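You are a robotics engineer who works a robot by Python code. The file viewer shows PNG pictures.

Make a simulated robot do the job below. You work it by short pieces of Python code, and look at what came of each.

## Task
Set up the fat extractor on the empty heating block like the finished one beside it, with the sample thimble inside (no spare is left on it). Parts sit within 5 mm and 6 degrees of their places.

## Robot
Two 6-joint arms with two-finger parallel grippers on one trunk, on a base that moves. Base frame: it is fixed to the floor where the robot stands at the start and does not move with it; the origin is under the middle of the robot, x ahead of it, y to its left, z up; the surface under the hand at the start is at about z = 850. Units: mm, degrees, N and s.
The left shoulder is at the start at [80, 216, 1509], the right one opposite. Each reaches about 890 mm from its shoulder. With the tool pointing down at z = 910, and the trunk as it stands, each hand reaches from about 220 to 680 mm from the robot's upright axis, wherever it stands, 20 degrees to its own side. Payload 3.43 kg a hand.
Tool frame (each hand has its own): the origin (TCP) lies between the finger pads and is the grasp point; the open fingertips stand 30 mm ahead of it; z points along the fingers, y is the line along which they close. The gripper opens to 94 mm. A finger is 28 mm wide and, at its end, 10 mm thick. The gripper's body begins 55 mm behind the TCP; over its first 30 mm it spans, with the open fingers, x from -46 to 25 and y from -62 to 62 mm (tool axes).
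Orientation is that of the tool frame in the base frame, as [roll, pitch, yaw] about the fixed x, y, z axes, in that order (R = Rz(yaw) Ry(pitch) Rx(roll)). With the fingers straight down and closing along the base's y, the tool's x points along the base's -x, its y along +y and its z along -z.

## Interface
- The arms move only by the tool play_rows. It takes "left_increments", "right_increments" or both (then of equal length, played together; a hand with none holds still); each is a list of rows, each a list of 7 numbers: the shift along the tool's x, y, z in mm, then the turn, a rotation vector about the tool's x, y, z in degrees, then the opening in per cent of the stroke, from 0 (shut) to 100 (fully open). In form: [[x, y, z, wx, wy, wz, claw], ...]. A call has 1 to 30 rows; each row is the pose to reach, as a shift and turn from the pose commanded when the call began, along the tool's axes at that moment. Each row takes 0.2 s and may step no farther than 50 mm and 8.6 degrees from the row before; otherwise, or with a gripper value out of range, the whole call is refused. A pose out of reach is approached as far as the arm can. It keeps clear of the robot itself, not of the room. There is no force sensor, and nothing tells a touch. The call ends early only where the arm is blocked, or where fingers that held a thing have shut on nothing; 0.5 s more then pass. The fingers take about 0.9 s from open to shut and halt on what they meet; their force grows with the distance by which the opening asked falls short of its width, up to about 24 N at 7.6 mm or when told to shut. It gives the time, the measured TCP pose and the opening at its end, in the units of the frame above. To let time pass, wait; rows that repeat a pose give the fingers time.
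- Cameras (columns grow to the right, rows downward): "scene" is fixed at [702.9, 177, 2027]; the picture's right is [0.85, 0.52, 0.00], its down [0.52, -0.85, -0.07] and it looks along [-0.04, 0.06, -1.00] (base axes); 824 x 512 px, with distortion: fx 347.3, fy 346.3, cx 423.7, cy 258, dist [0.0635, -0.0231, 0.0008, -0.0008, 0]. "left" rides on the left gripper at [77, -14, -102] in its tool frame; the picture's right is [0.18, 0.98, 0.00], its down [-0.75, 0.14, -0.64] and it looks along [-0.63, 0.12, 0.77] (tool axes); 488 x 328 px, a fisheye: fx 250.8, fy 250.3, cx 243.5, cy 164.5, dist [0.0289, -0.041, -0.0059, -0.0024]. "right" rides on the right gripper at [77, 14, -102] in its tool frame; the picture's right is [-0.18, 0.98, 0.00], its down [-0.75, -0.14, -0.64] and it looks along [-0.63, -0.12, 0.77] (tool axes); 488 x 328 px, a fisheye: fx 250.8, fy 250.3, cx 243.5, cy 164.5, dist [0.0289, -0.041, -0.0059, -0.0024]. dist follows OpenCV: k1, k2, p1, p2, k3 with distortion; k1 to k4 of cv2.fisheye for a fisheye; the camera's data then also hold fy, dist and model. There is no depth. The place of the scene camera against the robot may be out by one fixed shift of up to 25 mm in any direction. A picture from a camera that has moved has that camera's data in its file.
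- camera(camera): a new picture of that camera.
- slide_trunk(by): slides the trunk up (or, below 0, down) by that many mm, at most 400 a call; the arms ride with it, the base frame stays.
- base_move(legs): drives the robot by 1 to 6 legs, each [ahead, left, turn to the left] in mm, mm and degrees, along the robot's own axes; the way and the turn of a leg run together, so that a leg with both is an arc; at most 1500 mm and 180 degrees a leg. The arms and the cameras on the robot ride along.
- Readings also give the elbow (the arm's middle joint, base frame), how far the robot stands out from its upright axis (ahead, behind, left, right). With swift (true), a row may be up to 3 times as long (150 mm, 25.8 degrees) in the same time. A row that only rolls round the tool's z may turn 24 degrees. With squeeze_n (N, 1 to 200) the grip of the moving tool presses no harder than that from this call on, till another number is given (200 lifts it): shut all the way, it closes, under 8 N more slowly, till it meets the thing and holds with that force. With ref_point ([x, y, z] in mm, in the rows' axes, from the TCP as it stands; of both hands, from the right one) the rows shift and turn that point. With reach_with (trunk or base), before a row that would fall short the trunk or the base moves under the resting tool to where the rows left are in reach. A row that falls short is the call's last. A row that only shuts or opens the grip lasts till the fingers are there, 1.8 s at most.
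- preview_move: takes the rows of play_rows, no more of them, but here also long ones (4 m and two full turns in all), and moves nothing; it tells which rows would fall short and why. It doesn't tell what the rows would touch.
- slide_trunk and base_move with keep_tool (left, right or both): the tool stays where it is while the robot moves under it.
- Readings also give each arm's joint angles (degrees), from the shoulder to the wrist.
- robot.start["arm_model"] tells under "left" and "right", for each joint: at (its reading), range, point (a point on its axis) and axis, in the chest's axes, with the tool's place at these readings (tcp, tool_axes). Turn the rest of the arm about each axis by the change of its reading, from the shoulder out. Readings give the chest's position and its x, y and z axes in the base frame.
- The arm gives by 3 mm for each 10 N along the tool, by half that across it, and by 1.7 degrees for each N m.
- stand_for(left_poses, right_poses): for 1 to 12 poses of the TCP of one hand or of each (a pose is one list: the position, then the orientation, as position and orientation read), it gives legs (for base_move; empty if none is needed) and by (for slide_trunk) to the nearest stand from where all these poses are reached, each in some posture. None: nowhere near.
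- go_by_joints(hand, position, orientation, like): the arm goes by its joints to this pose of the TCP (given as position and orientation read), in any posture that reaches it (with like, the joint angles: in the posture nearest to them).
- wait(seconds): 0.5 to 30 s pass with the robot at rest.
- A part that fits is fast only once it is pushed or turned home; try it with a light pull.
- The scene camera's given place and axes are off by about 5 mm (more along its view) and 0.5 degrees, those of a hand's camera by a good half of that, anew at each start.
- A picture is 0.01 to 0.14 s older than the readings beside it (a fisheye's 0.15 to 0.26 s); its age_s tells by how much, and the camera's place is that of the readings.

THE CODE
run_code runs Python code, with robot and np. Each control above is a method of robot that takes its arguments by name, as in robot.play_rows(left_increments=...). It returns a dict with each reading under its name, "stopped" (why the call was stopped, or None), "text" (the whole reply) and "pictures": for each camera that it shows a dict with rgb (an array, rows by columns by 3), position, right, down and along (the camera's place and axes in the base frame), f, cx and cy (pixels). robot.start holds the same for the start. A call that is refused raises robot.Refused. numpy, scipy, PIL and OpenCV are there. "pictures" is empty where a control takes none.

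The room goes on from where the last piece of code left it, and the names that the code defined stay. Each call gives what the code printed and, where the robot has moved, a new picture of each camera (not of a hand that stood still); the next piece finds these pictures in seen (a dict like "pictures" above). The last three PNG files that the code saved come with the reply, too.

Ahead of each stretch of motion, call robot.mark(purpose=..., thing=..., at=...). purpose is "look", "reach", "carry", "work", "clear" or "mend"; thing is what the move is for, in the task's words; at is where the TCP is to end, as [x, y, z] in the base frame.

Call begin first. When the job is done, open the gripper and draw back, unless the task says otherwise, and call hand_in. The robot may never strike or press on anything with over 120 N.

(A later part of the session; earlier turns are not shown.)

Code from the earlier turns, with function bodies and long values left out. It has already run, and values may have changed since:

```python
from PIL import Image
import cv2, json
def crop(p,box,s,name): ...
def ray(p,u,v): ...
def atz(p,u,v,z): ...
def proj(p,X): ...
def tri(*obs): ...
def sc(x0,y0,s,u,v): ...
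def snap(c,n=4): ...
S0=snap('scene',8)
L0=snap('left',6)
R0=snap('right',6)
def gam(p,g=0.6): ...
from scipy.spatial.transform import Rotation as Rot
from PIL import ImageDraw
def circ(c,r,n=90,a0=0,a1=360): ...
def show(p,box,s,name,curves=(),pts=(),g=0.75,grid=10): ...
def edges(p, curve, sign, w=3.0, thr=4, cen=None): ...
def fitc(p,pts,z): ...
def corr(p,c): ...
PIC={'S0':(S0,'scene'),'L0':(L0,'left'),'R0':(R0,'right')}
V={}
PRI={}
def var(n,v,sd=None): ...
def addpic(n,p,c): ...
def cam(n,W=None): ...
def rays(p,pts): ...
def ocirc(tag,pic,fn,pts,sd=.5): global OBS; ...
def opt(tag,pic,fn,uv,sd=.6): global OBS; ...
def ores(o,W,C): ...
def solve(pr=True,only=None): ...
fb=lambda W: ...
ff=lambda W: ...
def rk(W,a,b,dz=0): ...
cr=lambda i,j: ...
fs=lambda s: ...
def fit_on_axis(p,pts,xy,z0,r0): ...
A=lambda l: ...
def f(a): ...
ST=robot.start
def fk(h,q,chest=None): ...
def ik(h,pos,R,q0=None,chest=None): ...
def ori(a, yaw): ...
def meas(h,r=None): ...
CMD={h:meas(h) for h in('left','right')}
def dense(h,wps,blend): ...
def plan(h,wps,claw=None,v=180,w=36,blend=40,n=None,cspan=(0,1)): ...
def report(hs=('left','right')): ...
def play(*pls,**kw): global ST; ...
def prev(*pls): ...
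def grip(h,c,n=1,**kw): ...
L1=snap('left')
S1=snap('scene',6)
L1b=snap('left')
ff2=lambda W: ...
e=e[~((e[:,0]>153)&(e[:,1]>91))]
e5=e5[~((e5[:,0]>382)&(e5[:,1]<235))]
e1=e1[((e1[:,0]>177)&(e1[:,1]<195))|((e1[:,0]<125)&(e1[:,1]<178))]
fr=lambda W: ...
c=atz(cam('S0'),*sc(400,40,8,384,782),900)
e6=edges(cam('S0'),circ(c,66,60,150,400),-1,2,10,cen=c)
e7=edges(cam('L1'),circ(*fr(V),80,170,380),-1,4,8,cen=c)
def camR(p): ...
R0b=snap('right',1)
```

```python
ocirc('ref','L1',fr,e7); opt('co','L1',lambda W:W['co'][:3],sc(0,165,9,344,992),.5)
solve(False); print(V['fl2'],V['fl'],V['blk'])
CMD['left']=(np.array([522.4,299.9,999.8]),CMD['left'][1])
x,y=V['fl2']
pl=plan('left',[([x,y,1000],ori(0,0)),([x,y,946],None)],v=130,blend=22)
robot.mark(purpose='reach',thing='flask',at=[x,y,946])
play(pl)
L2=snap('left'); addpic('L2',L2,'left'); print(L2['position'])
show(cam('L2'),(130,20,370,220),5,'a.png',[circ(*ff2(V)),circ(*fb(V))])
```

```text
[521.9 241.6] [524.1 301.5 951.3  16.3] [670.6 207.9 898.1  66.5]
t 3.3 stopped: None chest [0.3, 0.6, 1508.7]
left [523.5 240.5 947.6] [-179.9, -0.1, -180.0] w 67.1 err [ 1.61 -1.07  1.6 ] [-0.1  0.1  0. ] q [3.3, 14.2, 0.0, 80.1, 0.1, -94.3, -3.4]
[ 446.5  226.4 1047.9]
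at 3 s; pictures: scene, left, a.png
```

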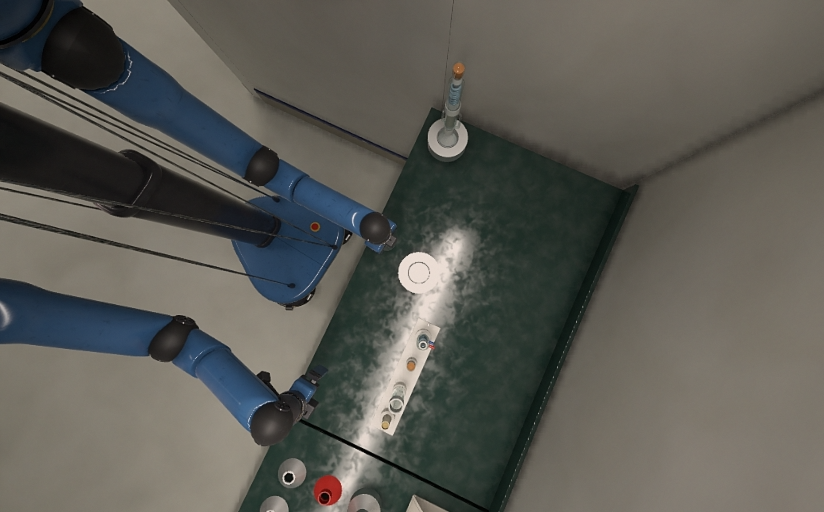

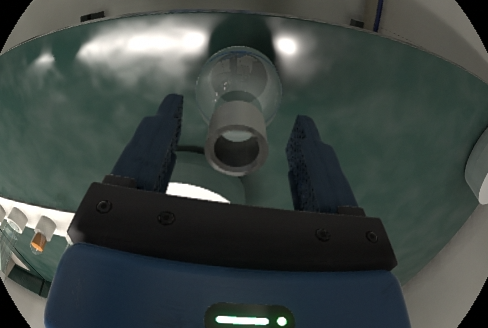

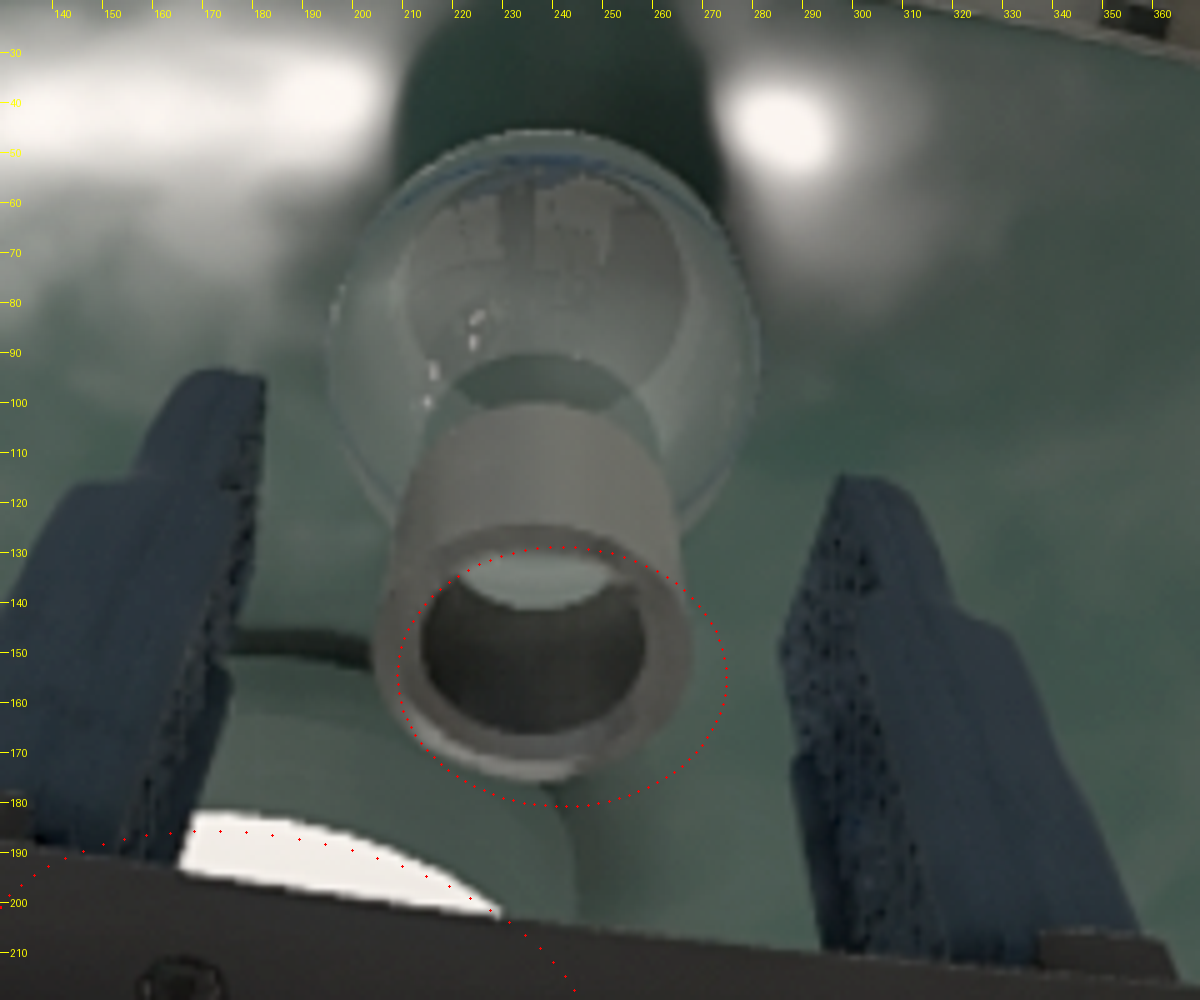

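```python
A2=lambda l:[sc(130,20,5,*q) for q in l]
ocirc('fl2','L2',ff2,A2([(372,655),(385,700),(430,750),(530,781),(590,770),(660,725),(692,655),(540,523),(600,535),(470,533),(420,560)]))
e1=edges(cam('L2'),circ(V['blk'][:3]-[4,2,0],66.5,200,140,200),-1,4,30,cen=V['blk'][:3]); e1=e1[(e1[:,0]>170)&(e1[:,0]<227)]; ocirc('blk','L2',fb,e1)
for k in V:
    if k[0]=='n' and k[1:] in PIC: PRI[k]=(np.zeros(6),np.array([1.2,1.2,1.2,.15,.15,.15]))
solve()
for n in['L0','L1','L2']: print(n,cam(n)['position'],PIC[n][0]['position'],V['n'+n])
rack=[np.linspace(rk(V,a*V['rk'][5],b*V['rk'][4]),rk(V,c*V['rk'][5],d*V['rk'][4]),40) for a,b,c,d in[(-1,-1,-1,1),(1,-1,1,1),(-1,1,1,1),(-1,-1,1,-1)]]
show(cam('L2'),(0,0,488,328),3,'a.png',[circ(*ff2(V)),circ(*fb(V)),circ(*fr(V))]+rack,[e1],grid=50)
```

```text
scene [ 4.1  -5.91 10.4   0.09  0.06 -0.08] +- [5.97 5.04 6.38 0.25 0.3  0.2 ]
left [ 1.52  0.89 -0.91 -0.11  0.11 -0.06] +- [1.87 1.72 2.38 0.2  0.18 0.17]
right [-1.8  -0.3   1.39  0.02 -0.16 -0.02] +- [1.87 1.75 2.35 0.22 0.22 0.19]
blk [670.2  207.09 897.6   66.38] +- [2.56 2.   2.85 0.5 ]
fl [523.74 300.52 950.67  16.2 ] +- [2.14 2.29 2.59 0.16]
tab [850.] +- [5.]
rk [808.77 -99.93 853.23   6.93 185.71  40.42] +- [3.49 2.41 3.65 0.26 1.58 0.77]
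scr [177.76] +- [1.7]
th [ 824.83 -233.43  933.58] +- [3.97 3.05 3.73]
co [ 791.64   35.73 1012.65] +- [3.21 2.05 2.74]
fl2 [521.8  240.36] +- [2.11 2.01]
ref [517.65 638.65] +- [2.66 4.34]
[('blk', 'L0', 0.15), ('blk', 'R0', 0.09), ('blk', 'S0', 0.12), ('fl', 'L0', 0.07), ('fl', 'S0', 0.1), ('c-+', 'R0', 0.23), ('c--', 'R0', 0.25), ('c+-', 'R0', 0.17), ('c-+', 'S0', 0.1), ('c+-', 'S0', 0.05), ('c++', 'S0', 0.21), ('s+', 'R0', 0.37), ('s-', 'R0', 0.15), ('s+', 'S0', 0.15), ('th', 'R0', 0.06), ('th', 'S0', 0.04), ('co', 'R0', 0.85), ('co', 'S0', 0.1), ('fl2', 'L1', 0.09), ('fl2', 'S1', 0.15), ('blk', 'L1', 0.11), ('ref', 'S0', 0.06), ('ref', 'L1', 0.08), ('co', 'L1', 0.04), ('fl2', 'L2', 0.14), ('blk', 'L2', 0.18)]
L0 [ 494.4  204.  1100.7] [ 494.6  202.7 1100.3] [-0.2 -0.6  0.6  0.   0.  -0. ]
L1 [ 445.8  288.1 1101.4] [ 445.9  287.7 1101.1] [-1.1 -0.7  0.7  0.1 -0.1  0. ]
L2 [ 446.3  229.8 1051.3] [ 446.5  226.4 1047.9] [ 1.9  1.7 -1.4 -0.1  0.1 -0. ]
at 3 s; pictures: a.png
```

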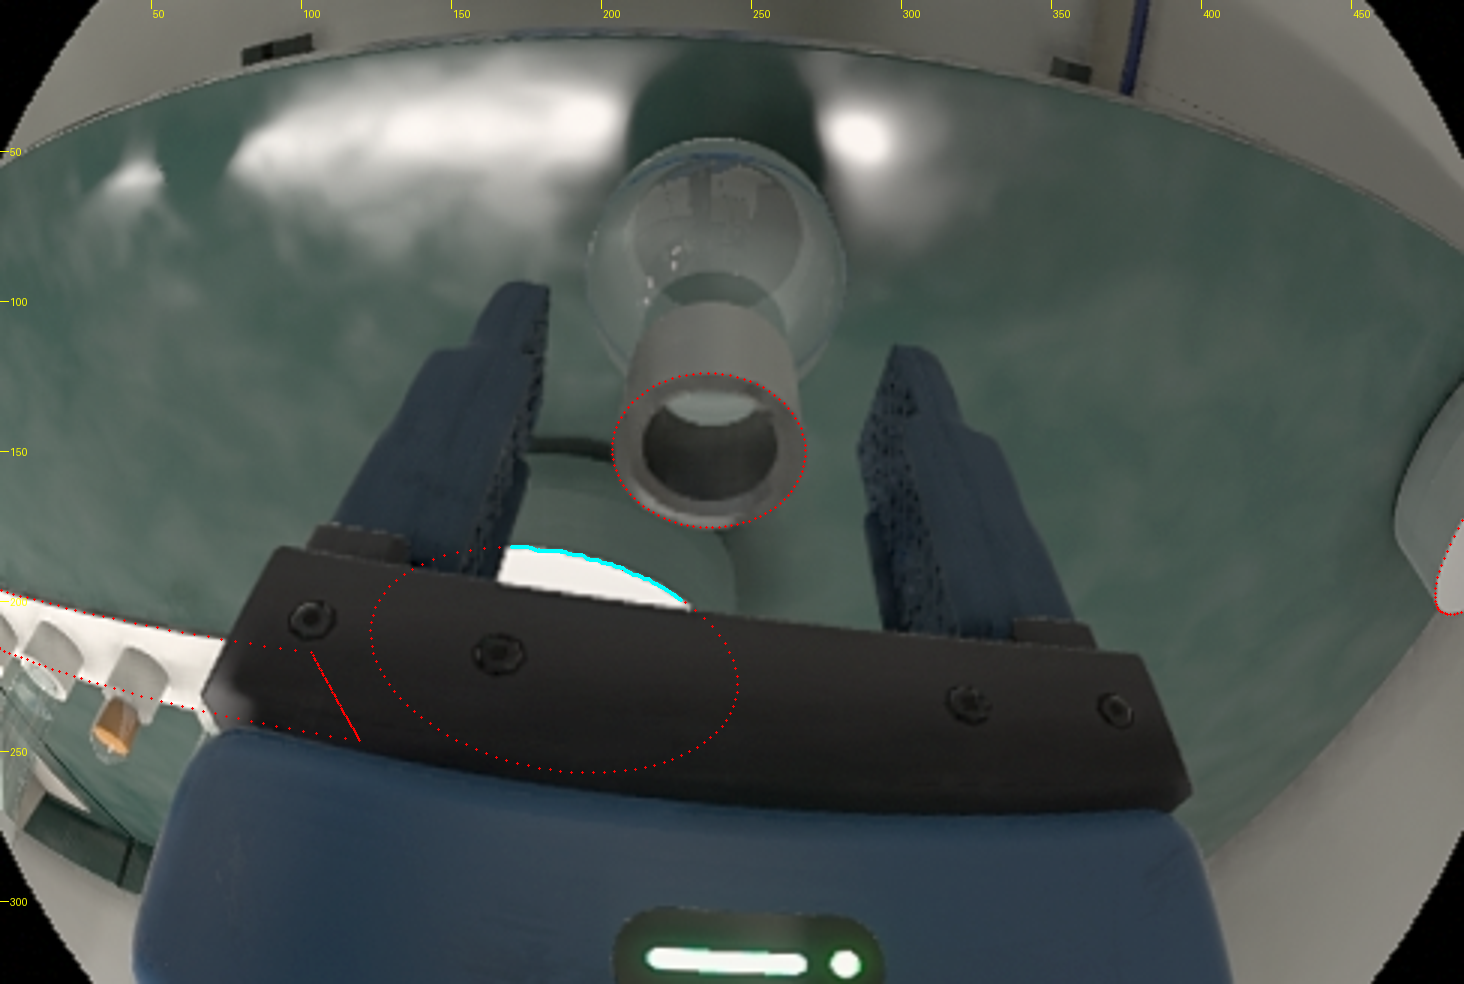

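```python
grip('left',0,squeeze_n=18)
L3=snap('left',2)
assert 26<ST['left_grip_width']<35
x,y=CMD['left'][0][:2]; bx,by=V['blk'][:2]+[0,0.3]
pl=plan('left',[([x,y,1018],None),([bx,by,1018],None),([bx,by,1003],None)],v=150,blend=[45,15])
robot.mark(purpose='carry',thing='flask',at=[bx,by,967])
play(pl)
L4=snap('left'); addpic('L4',L4,'left'); print(L4['position'])
R1=snap('right'); 
show(cam('L4'),(130,20,370,220),5,'a.png',[circ(*fb(V)),circ(V['blk'][:3],36)])
show(L3,(130,20,370,220),4,'b.png')
show(corr(R1,V['right']+V['nR0']),(400,30,488,160),8,'c.png')
```

```text
t 5.4 stopped: None chest [0.4, 0.7, 1508.7]
left [523.1 240.2 947.8] [-179.9, -0.1, -180.0] w 31.2 err [ 1.21 -1.37  1.8 ] [-0.1  0.1  0. ] q [3.3, 14.1, 0.0, 80.2, 0.1, -94.4, -3.3]
t 7.8 stopped: None chest [-0.1, 0.9, 1508.7]
left [ 670.9  205.8 1003. ] [-179.9, 0.0, -180.0] w 31.1 err [ 0.7  -1.59  0.  ] [-0.1 -0.   0. ] q [-0.8, 43.9, 0.0, 41.1, 0.1, -85.0, 0.8]
[ 593.8  194.  1103.7]
at 8 s; pictures: scene, left, a.png, b.png, c.png
```

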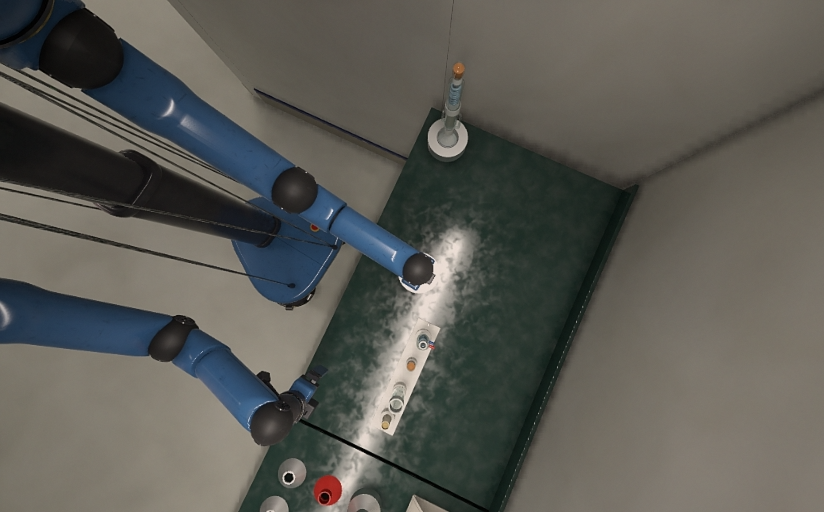

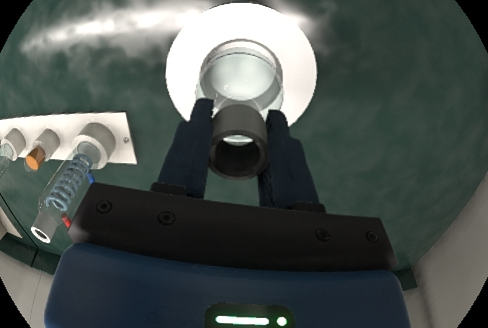

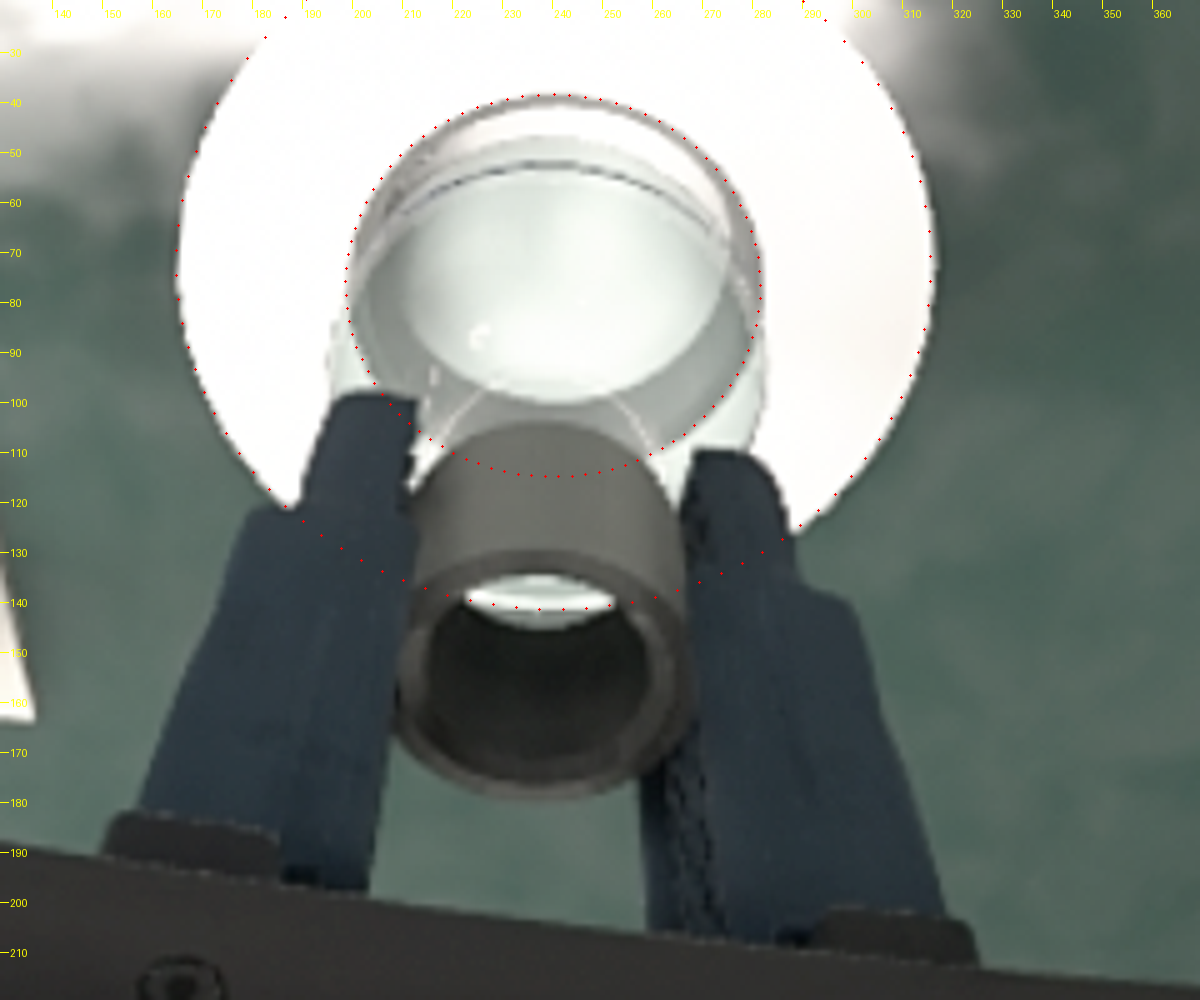

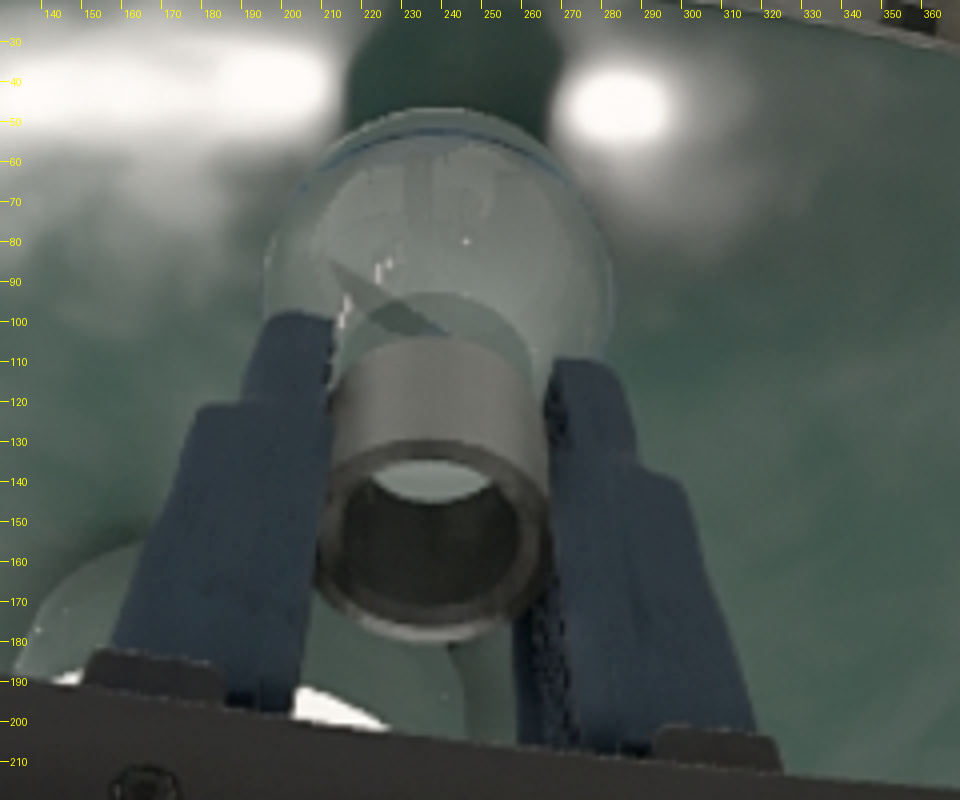

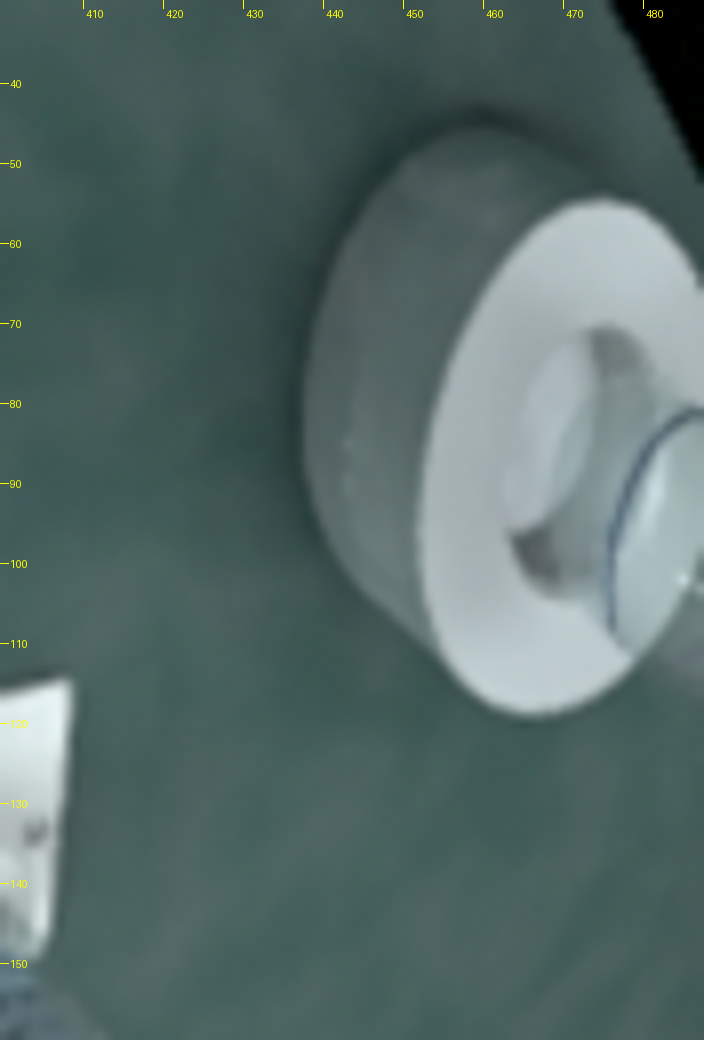

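```python
e1=edges(cam('L4'),circ(*fb(V),100),-1,3,30); e1=e1[(e1[:,1]>35)&(e1[:,1]<118)]; ocirc('blk','L4',fb,e1)
pl=plan('left',[([bx,by,966],None)],v=50)
play(pl)
L5=snap('left'); addpic('L5',L5,'left'); print(L5['position'])
show(cam('L5'),(130,20,370,220),5,'a.png',[circ(*fb(V)),circ(V['blk'][:3],36)])
show(cam('L4'),(0,100,150,260),8,'b.png',[circ(V['co'],13)]+rack)
```

```text
t 9.2 stopped: None chest [-1.0, 0.2, 1508.5]
left [671.6 206.4 968.4] [-180.0, 0.1, -180.0] w 31.1 err [ 1.4  -0.99  2.4 ] [-0.  -0.1  0. ] q [-0.8, 48.4, 0.0, 25.8, 0.0, -74.1, 0.8]
[ 595.2  194.5 1069.1]
at 9 s; pictures: scene, left, a.png, b.png
```

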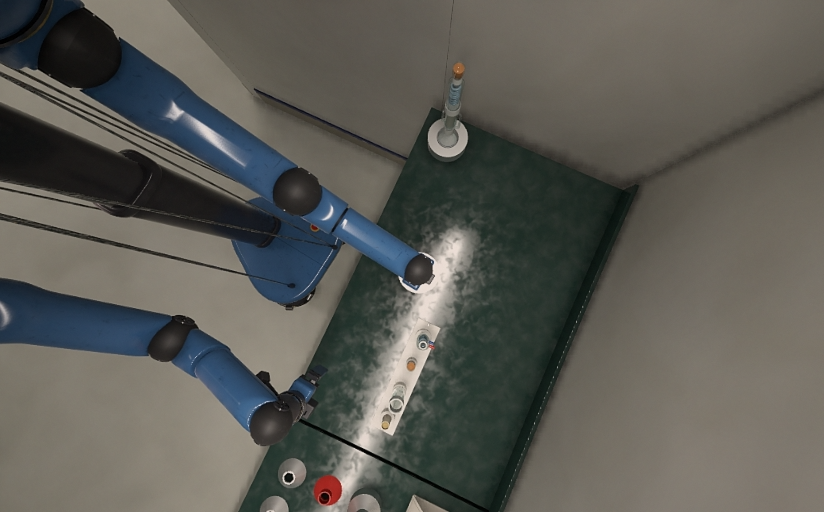

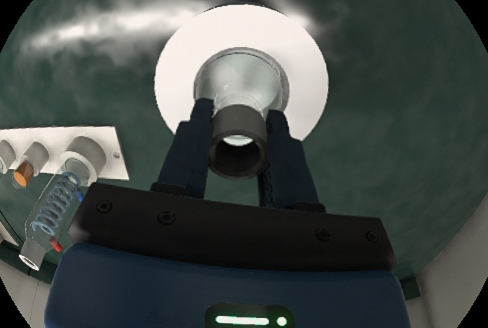

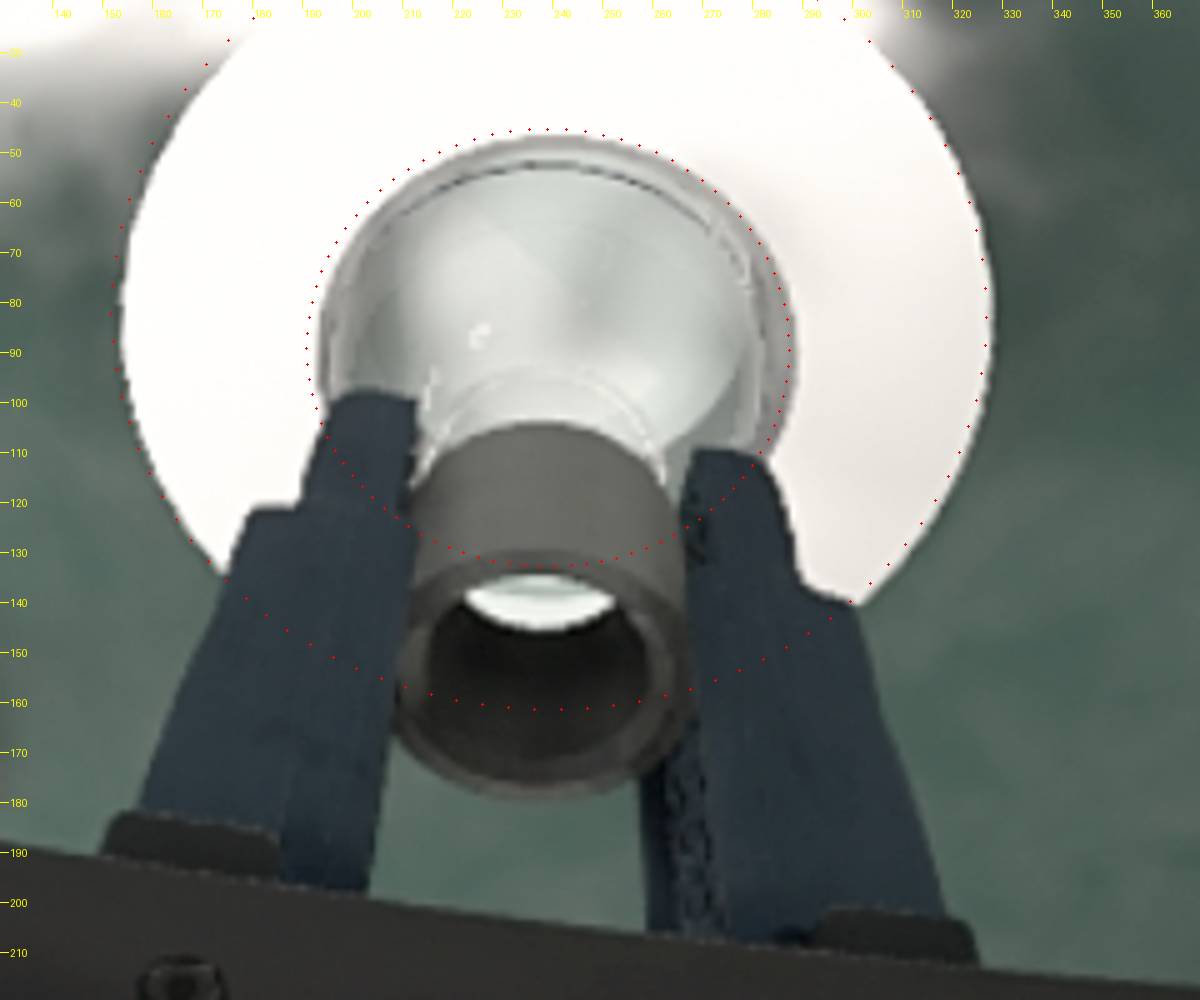

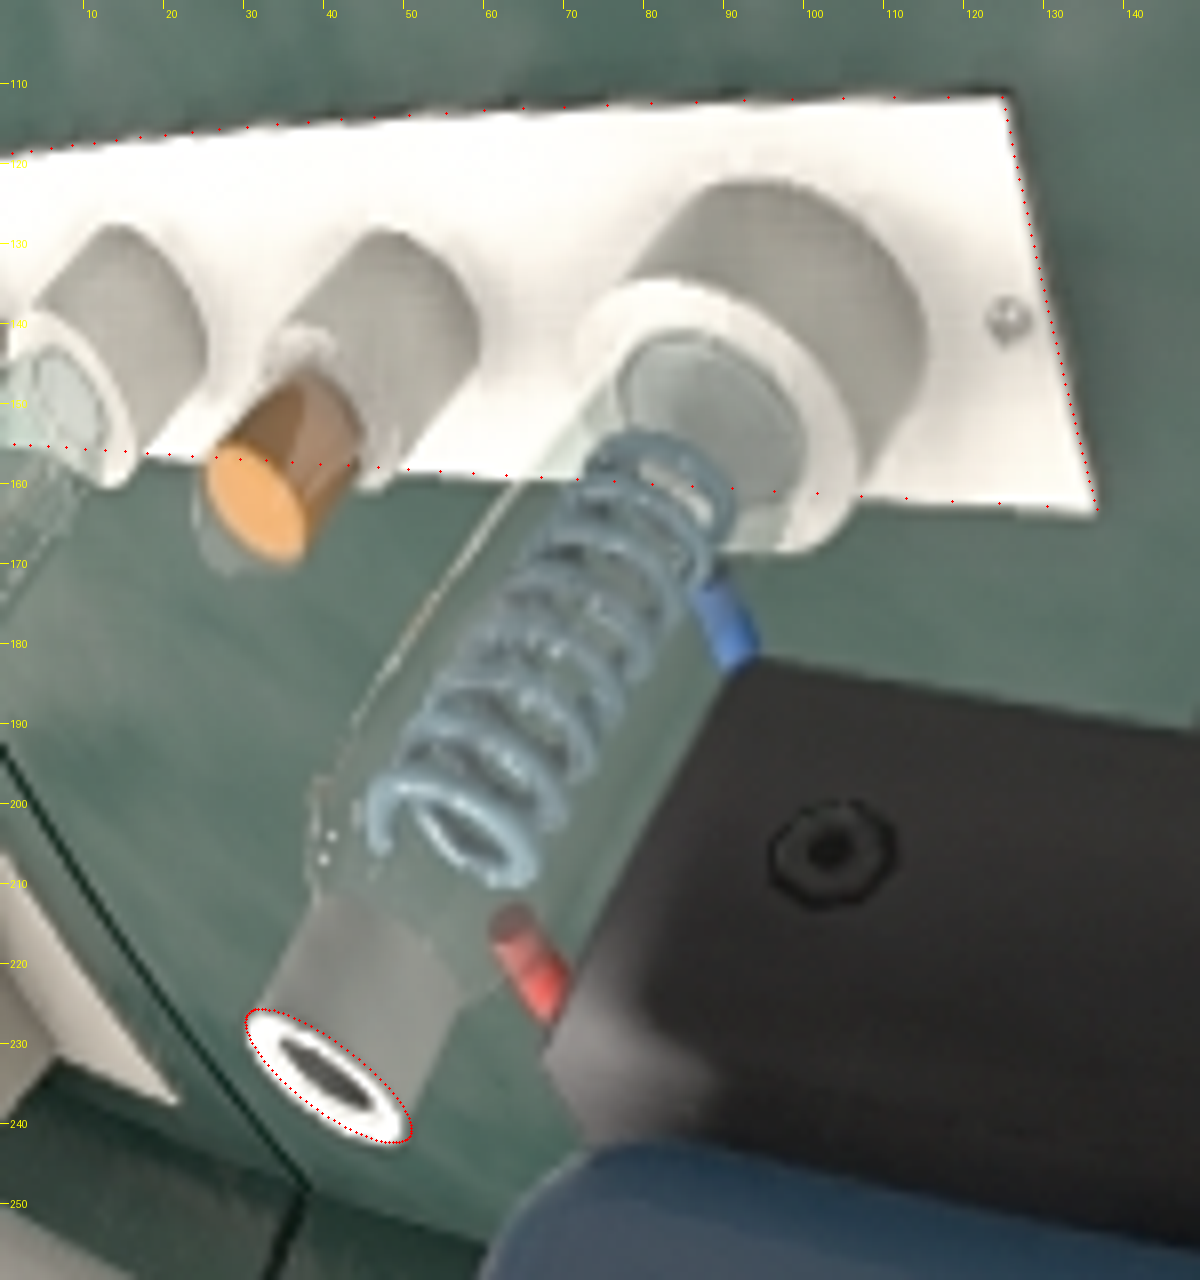

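```python
e1=edges(cam('L5'),circ(*fb(V),100),-1,4,30); e1=e1[(e1[:,1]>45)&(e1[:,1]<130)]; ocirc('blk','L5',fb,e1)
B=lambda u,v:sc(0,100,8,u,v)
opt('c-+','L4',cr(-1,1),B(1005,95));opt('c++','L4',cr(1,1),B(1098,516));opt('s+','L4',fs(1),B(1009,319));opt('co','L4',lambda W:W['co'][:3],B(329,1077),.4)
solve()
TC={}
for h,p in(('left',L0),('right',R0)):
    t,R=meas(h,robot.start); TC[h]=(R.T@(p['position']-t),R.T@camR(p))
def vcam(h,t,R):
    q=dict(L0 if h=='left' else R0); q['position']=np.array(t)+R@TC[h][0]; q['right'],q['down'],q['along']=(R@TC[h][1]).T; return corr(q,V[h])
for t,a,yw in[([523,414,1096],51,9),([510,405,1110],48,8),([500,400,1130],46,6)]:
    q=vcam('left',t,ori(a,yw)); print(t,a,yw,q['position'])
    print(proj(q,[[670,207,z] for z in(900,970,1110,1240,1300)]).tolist())
    print(proj(q,[[518,639,z] for z in(900,970,1110,1240,1300)]).tolist())
    print(ik('left',np.array(t),ori(a,yw)),ik('left',np.array(t),ori(a,yw),chest=[0,0,1349]))
```

```text
scene [ 4.   -6.15  8.41  0.1   0.1  -0.16] +- [5.53 4.93 4.68 0.24 0.28 0.17]
left [ 1.47  0.9  -0.93 -0.07  0.18 -0.12] +- [1.77 1.69 2.35 0.18 0.17 0.15]
right [-1.74 -0.3   1.45  0.   -0.15 -0.02] +- [1.78 1.71 2.33 0.21 0.21 0.18]
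blk [670.66 207.95 896.95  66.53] +- [2.16 1.86 2.43 0.34]
fl [523.69 301.31 950.22  16.24] +- [2.07 2.06 2.37 0.13]
tab [850.] +- [5.]
rk [809.77 -99.61 852.36   6.93 186.1   40.95] +- [2.71 2.11 2.89 0.24 1.18 0.55]
scr [178.42] +- [1.26]
th [ 826.3  -233.57  932.45] +- [3.19 2.56 3.3 ]
co [ 792.55   36.23 1011.89] +- [2.52 1.87 2.38]
fl2 [521.87 240.95] +- [2.04 1.89]
ref [517.11 640.36] +- [2.53 3.35]
[('blk', 'L0', 0.15), ('blk', 'R0', 0.09), ('blk', 'S0', 0.11), ('fl', 'L0', 0.07), ('fl', 'S0', 0.09), ('c-+', 'R0', 0.3), ('c--', 'R0', 0.32), ('c+-', 'R0', 0.07), ('c-+', 'S0', 0.19), ('c+-', 'S0', 0.04), ('c++', 'S0', 0.16), ('s+', 'R0', 0.43), ('s-', 'R0', 0.17), ('s+', 'S0', 0.13), ('th', 'R0', 0.06), ('th', 'S0', 0.04), ('co', 'R0', 0.9), ('co', 'S0', 0.11), ('fl2', 'L1', 0.08), ('fl2', 'S1', 0.14), ('blk', 'L1', 0.11), ('ref', 'S0', 0.06), ('ref', 'L1', 0.08), ('co', 'L1', 0.06), ('fl2', 'L2', 0.14), ('blk', 'L2', 0.19), ('blk', 'L4', 0.21), ('blk', 'L5', 0.17), ('c-+', 'L4', 0.07), ('c++', 'L4', 0.26), ('s+', 'L4', 0.18), ('co', 'L4', 0.04)]
[523, 414, 1096] 51 9 [ 398.3  382.3 1100.7]
[[81.66317515992486, -15.038415221723739], [60.98850798038245, 28.11381186441102], [31.99973052448675, 140.5278732974515], [31.15573658389536, 246.8302922321189], [37.87571893803246, 286.9578890835493]]
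[[446.4385016182197, 21.945130775219724], [456.6767493694636, 72.12138947403307], [453.9055670670193, 202.77701356189473], [418.7608561204704, 316.7320087298124], [398.0007534253498, 354.9506700988889]]
(array([ 31.1,  -1.8,   0. , 112.9,  19.1, -63.6, -23.1]), np.float64(2.37244658383533e-13)) (array([ 31.2,  11.2,   0. , 130. ,  17.1, -92.2, -13.7]), np.float64(2.767820377803548e-13))
[510, 405, 1110] 48 8 [ 385.2  375.5 1121.4]
[[95.48238609334473, -9.404833428554355], [76.2984015449081, 30.659990076967944], [46.135277872070475, 136.12038055795287], [39.960069281626886, 241.09598018108142], [44.32011536954735, 282.4778543702844]]
[[438.45300427003116, 22.6087171338028], [449.06893067894055, 68.62132766911118], [452.41381906190963, 190.6800916300373], [425.01525052830243, 305.3773751190307], [406.21349813438087, 346.27433844225857]]
(array([ 30.9,  -2.1,   0. , 117.3,  17.9, -70.5, -21.9]), np.float64(4.5446956327968597e-13)) (array([ 31. ,  13.1,   0. , 132.9,  17.2, -99.9, -12.8]), np.float64(2.0563679189864252e-13))
[500, 400, 1130] 46 6 [ 374.7  374.9 1145.8]
[[109.21495815954893, -7.558421184669271], [91.55933365482542, 29.151905329845846], [61.07532482267649, 126.89560280645193], [50.06073171074834, 229.48514519172062], [51.86531308323427, 272.0107915006421]]
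[[433.3691336982249, 16.925981955034672], [444.92047315179775, 58.89717566614888], [454.2359467055863, 173.77521513692432], [433.6958919518469, 290.4733995715131], [416.477039500894, 334.6340661457143]]
(array([ 31.6,  -1.3,   0. , 121.3,  18.5, -77.6, -22.5]), np.float64(2.9559436589777684e-13)) (array([  31.7,   16.2,    0. ,  135.1,   19.1, -107.4,  -12.6]), np.float64(1.5634538368584583e-11))
at 9 s; pictures: none, as the robot has not moved
```

```python
park=[510,405,1115]
robot.mark(purpose='clear',thing='flask',at=park)
grip('left',60)
pl=plan('left',[([bx-3,by,1045],None),(park,ori(48,7))],v=190,blend=35)
prev(pl); play(pl)
L6=snap('left',8); addpic('L6',L6,'left'); S2=snap('scene'); addpic('S2',S2,'scene')
show(cam('L6'),(380,0,488,170),8,'a.png',[circ(*fr(V))])
show(cam('L6'),(380,160,488,328),8,'b.png')
show(cam('S2'),(390,245,450,300),14,'c.png',[circ([*V['blk'][:2],969],16.2)])
```

```text
t 10.1 stopped: None chest [0.1, -0.1, 1508.1]
left [670.5 206.2 966.3] [-180.0, 0.0, -180.0] w 55.8 err [ 0.3  -1.19  0.3 ] [-0. -0.  0.] q [-0.9, 48.1, 0.0, 26.0, 0.0, -73.9, 0.8]
every row is in reach
t 12.7 stopped: None chest [0.0, 0.0, 1508.1]
left [ 512.2  404.5 1118.4] [180.0, 47.7, -173.0] w 55.8 err [ 2.2 -0.5  3.4] [-0.04  0.3   0.  ] q [31.1, -1.4, 0.0, 118.1, 18.5, -72.5, -22.5]
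at 13 s; pictures: scene, left, a.png, b.png, c.png
```

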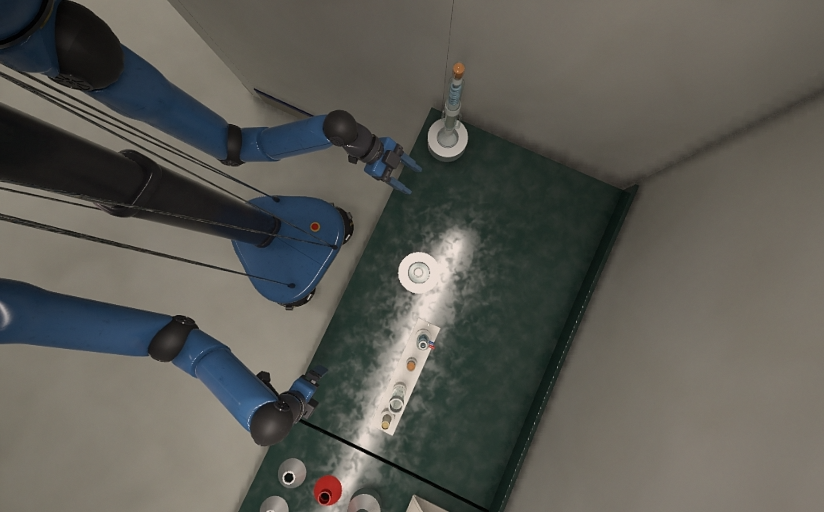

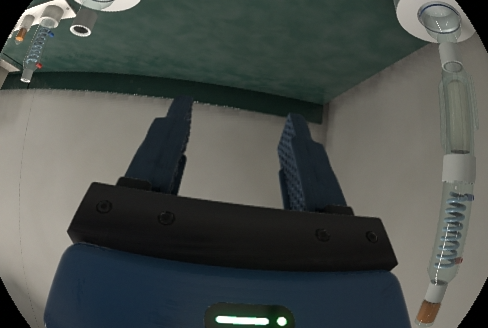

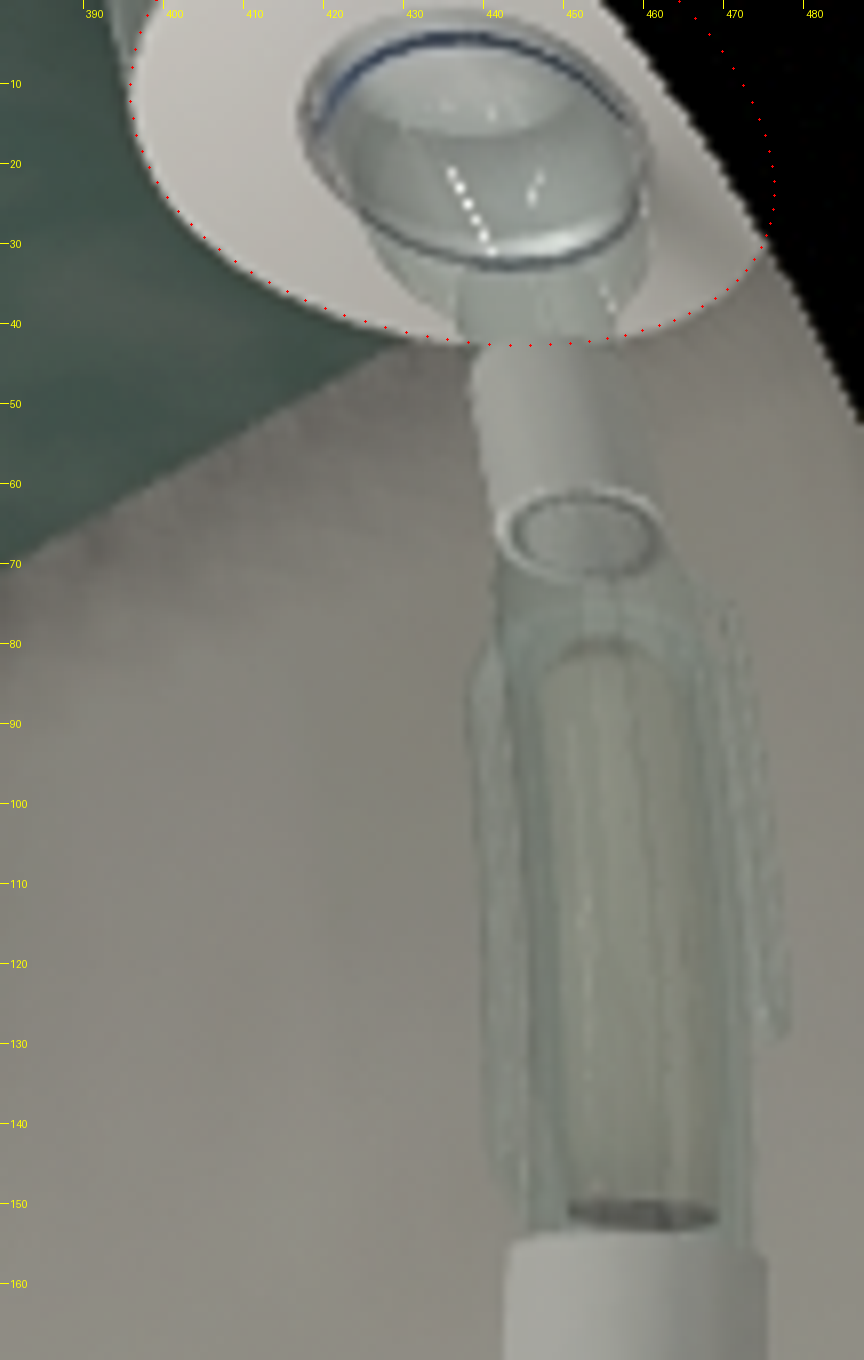

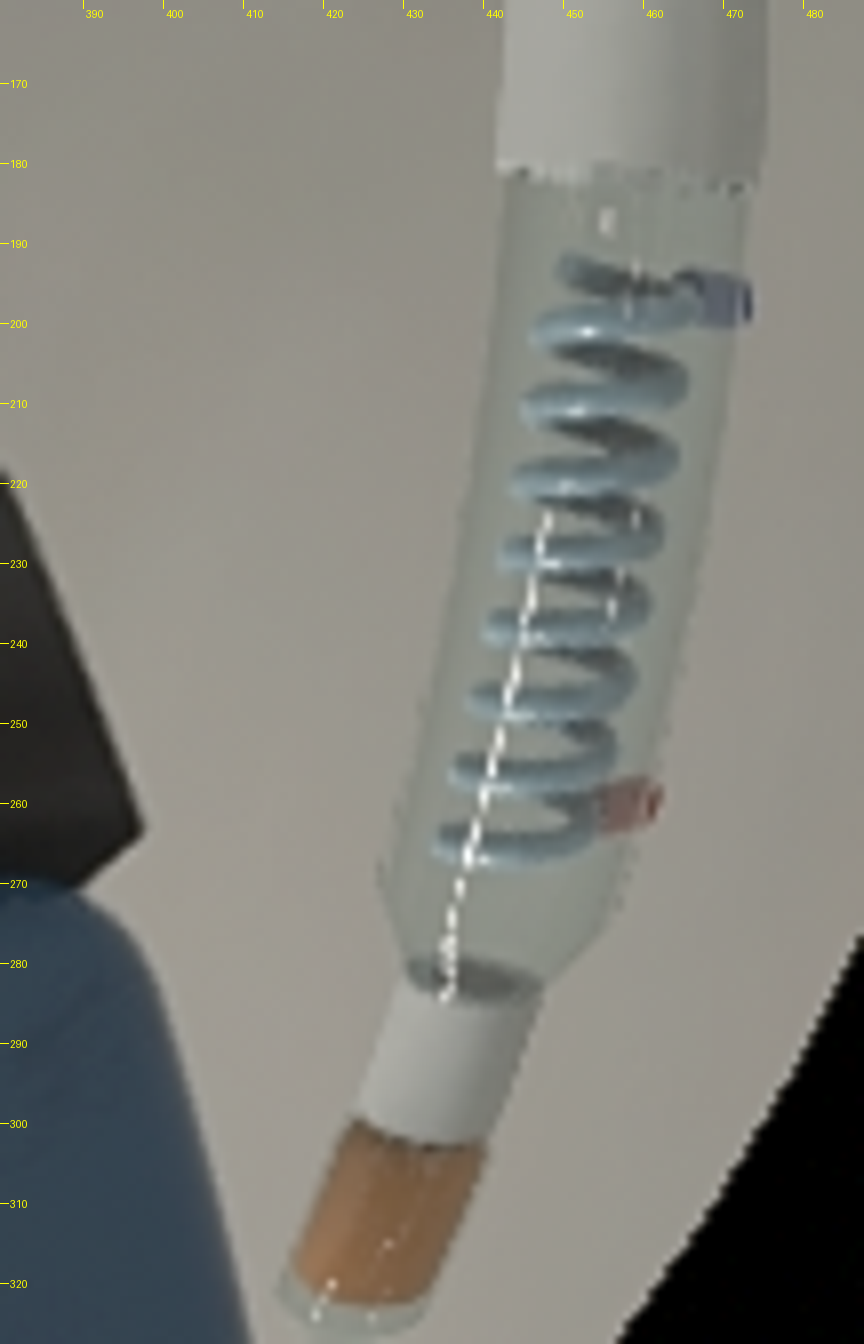

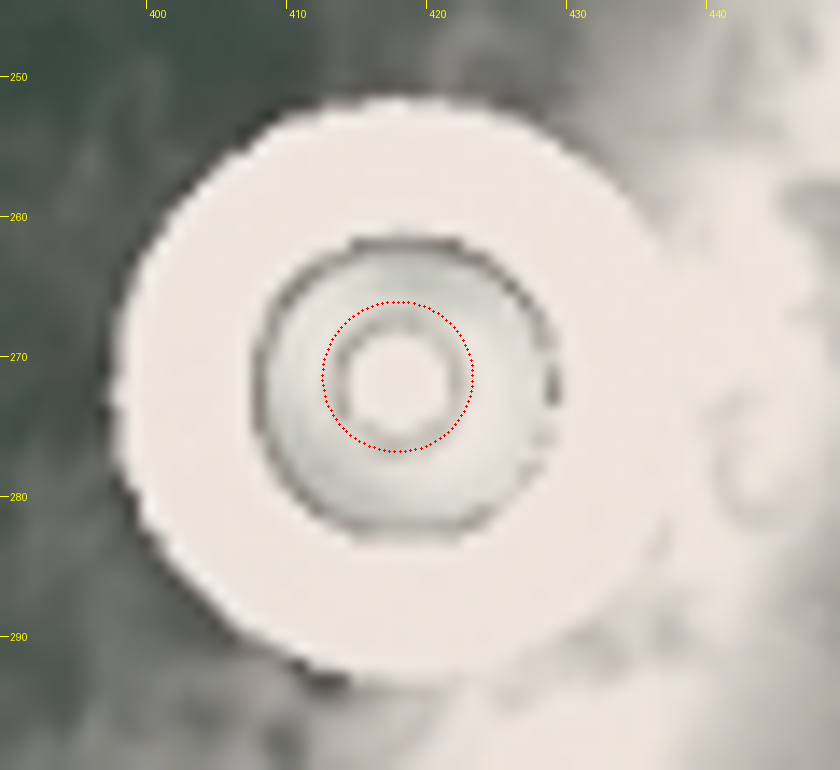

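```python
e1=edges(cam('L6'),circ(*fr(V),100),-1,3,10); e1=e1[(e1[:,0]<425)]; ocirc('ref','L6',fr,e1)
e1=edges(cam('L6'),circ(*fb(V),160),-1,3,30); e1=e1[(e1[:,0]>100)]; ocirc('blk','L6',fb,e1)
var('f3',[671,207,969]); f3=lambda W:(W['f3'],W['fl'][3])
e2=edges(cam('L6'),circ(*f3(V),40),-1,2.5,15); ocirc('f3','L6',f3,e2)
opt('f3','S2',lambda W:W['f3']-[0,0,2],sc(390,245,14,398,386),.25)
solve(False); print(V['f3'],V['blk'],V['ref'],V['nL6'],V['left'])
def elev(p,xy,z0,z1,hw=50,s=4,g=.8,marks=(),con=None):
    d=np.array(xy[:2])-p['position'][:2]; d/=np.linalg.norm(d); r=np.array([d[1],-d[0]])
    a,z=np.meshgrid(np.arange(-hw,hw,1/s),np.arange(z1,z0,-1/s))
    X=np.stack([xy[0]+a*r[0],xy[1]+a*r[1],z],-1); uv=proj(p,X.reshape(-1,3)).reshape(*a.shape,2).astype(np.float32)
    arr=cv2.remap(gam(p,g),uv[...,0],uv[...,1],cv2.INTER_CUBIC)
    if con: arr=np.clip((arr.astype(float)-con[0])*255/(con[1]-con[0]),0,255).astype(np.uint8)
    im=Image.fromarray(arr); dr=ImageDraw.Draw(im)
    for zz in range(int(z0//10+1)*10,int(z1),10):
        y=(z1-zz)*s; dr.line([(0,y),(8,y)],fill='yellow'); dr.text((10,y-5),str(zz),fill='yellow')
        for aa in range(-int(hw//10)*10,int(hw)+1,10):
            x=(aa+hw)*s; dr.ellipse([x-1,y-1,x+1,y+1],fill='red' if aa==0 else 'yellow')
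    dr.text((50,0),'view az %.1f'%np.degrees(np.arctan2(d[1],d[0])),fill='cyan')
    return im
def hcat(ims,name):
    o=Image.new('RGB',(sum(i.width for i in ims),max(i.height for i in ims)));x=0
    for i in ims:o.paste(i,(x,0));x+=i.width
    o.save(name)
hcat([elev(cam('L6'),V['ref'],920,1120,s=6,con=(60,220)),elev(cam('S0'),V['ref'],920,1120,s=6,con=(40,200))],'a.png')
hcat([elev(cam('L6'),V['ref'],1090,1290,s=6,con=(60,220)),elev(cam('S0'),V['ref'],1090,1290,s=6,con=(40,200))],'b.png')
hcat([elev(cam(n),V['co'],840,1030,s=5,hw=45) for n in('L4','L5','L6')],'c.png')
```

```text
[672.  206.6 973. ] [670.8 208.  897.7  66.6] [517.2 640.8] [-0.1 -0.  -0.1  0.  -0.  -0. ] [ 1.7  1.5 -1.7 -0.1  0.1 -0.1]
at 13 s; pictures: a.png, b.png, c.png
```

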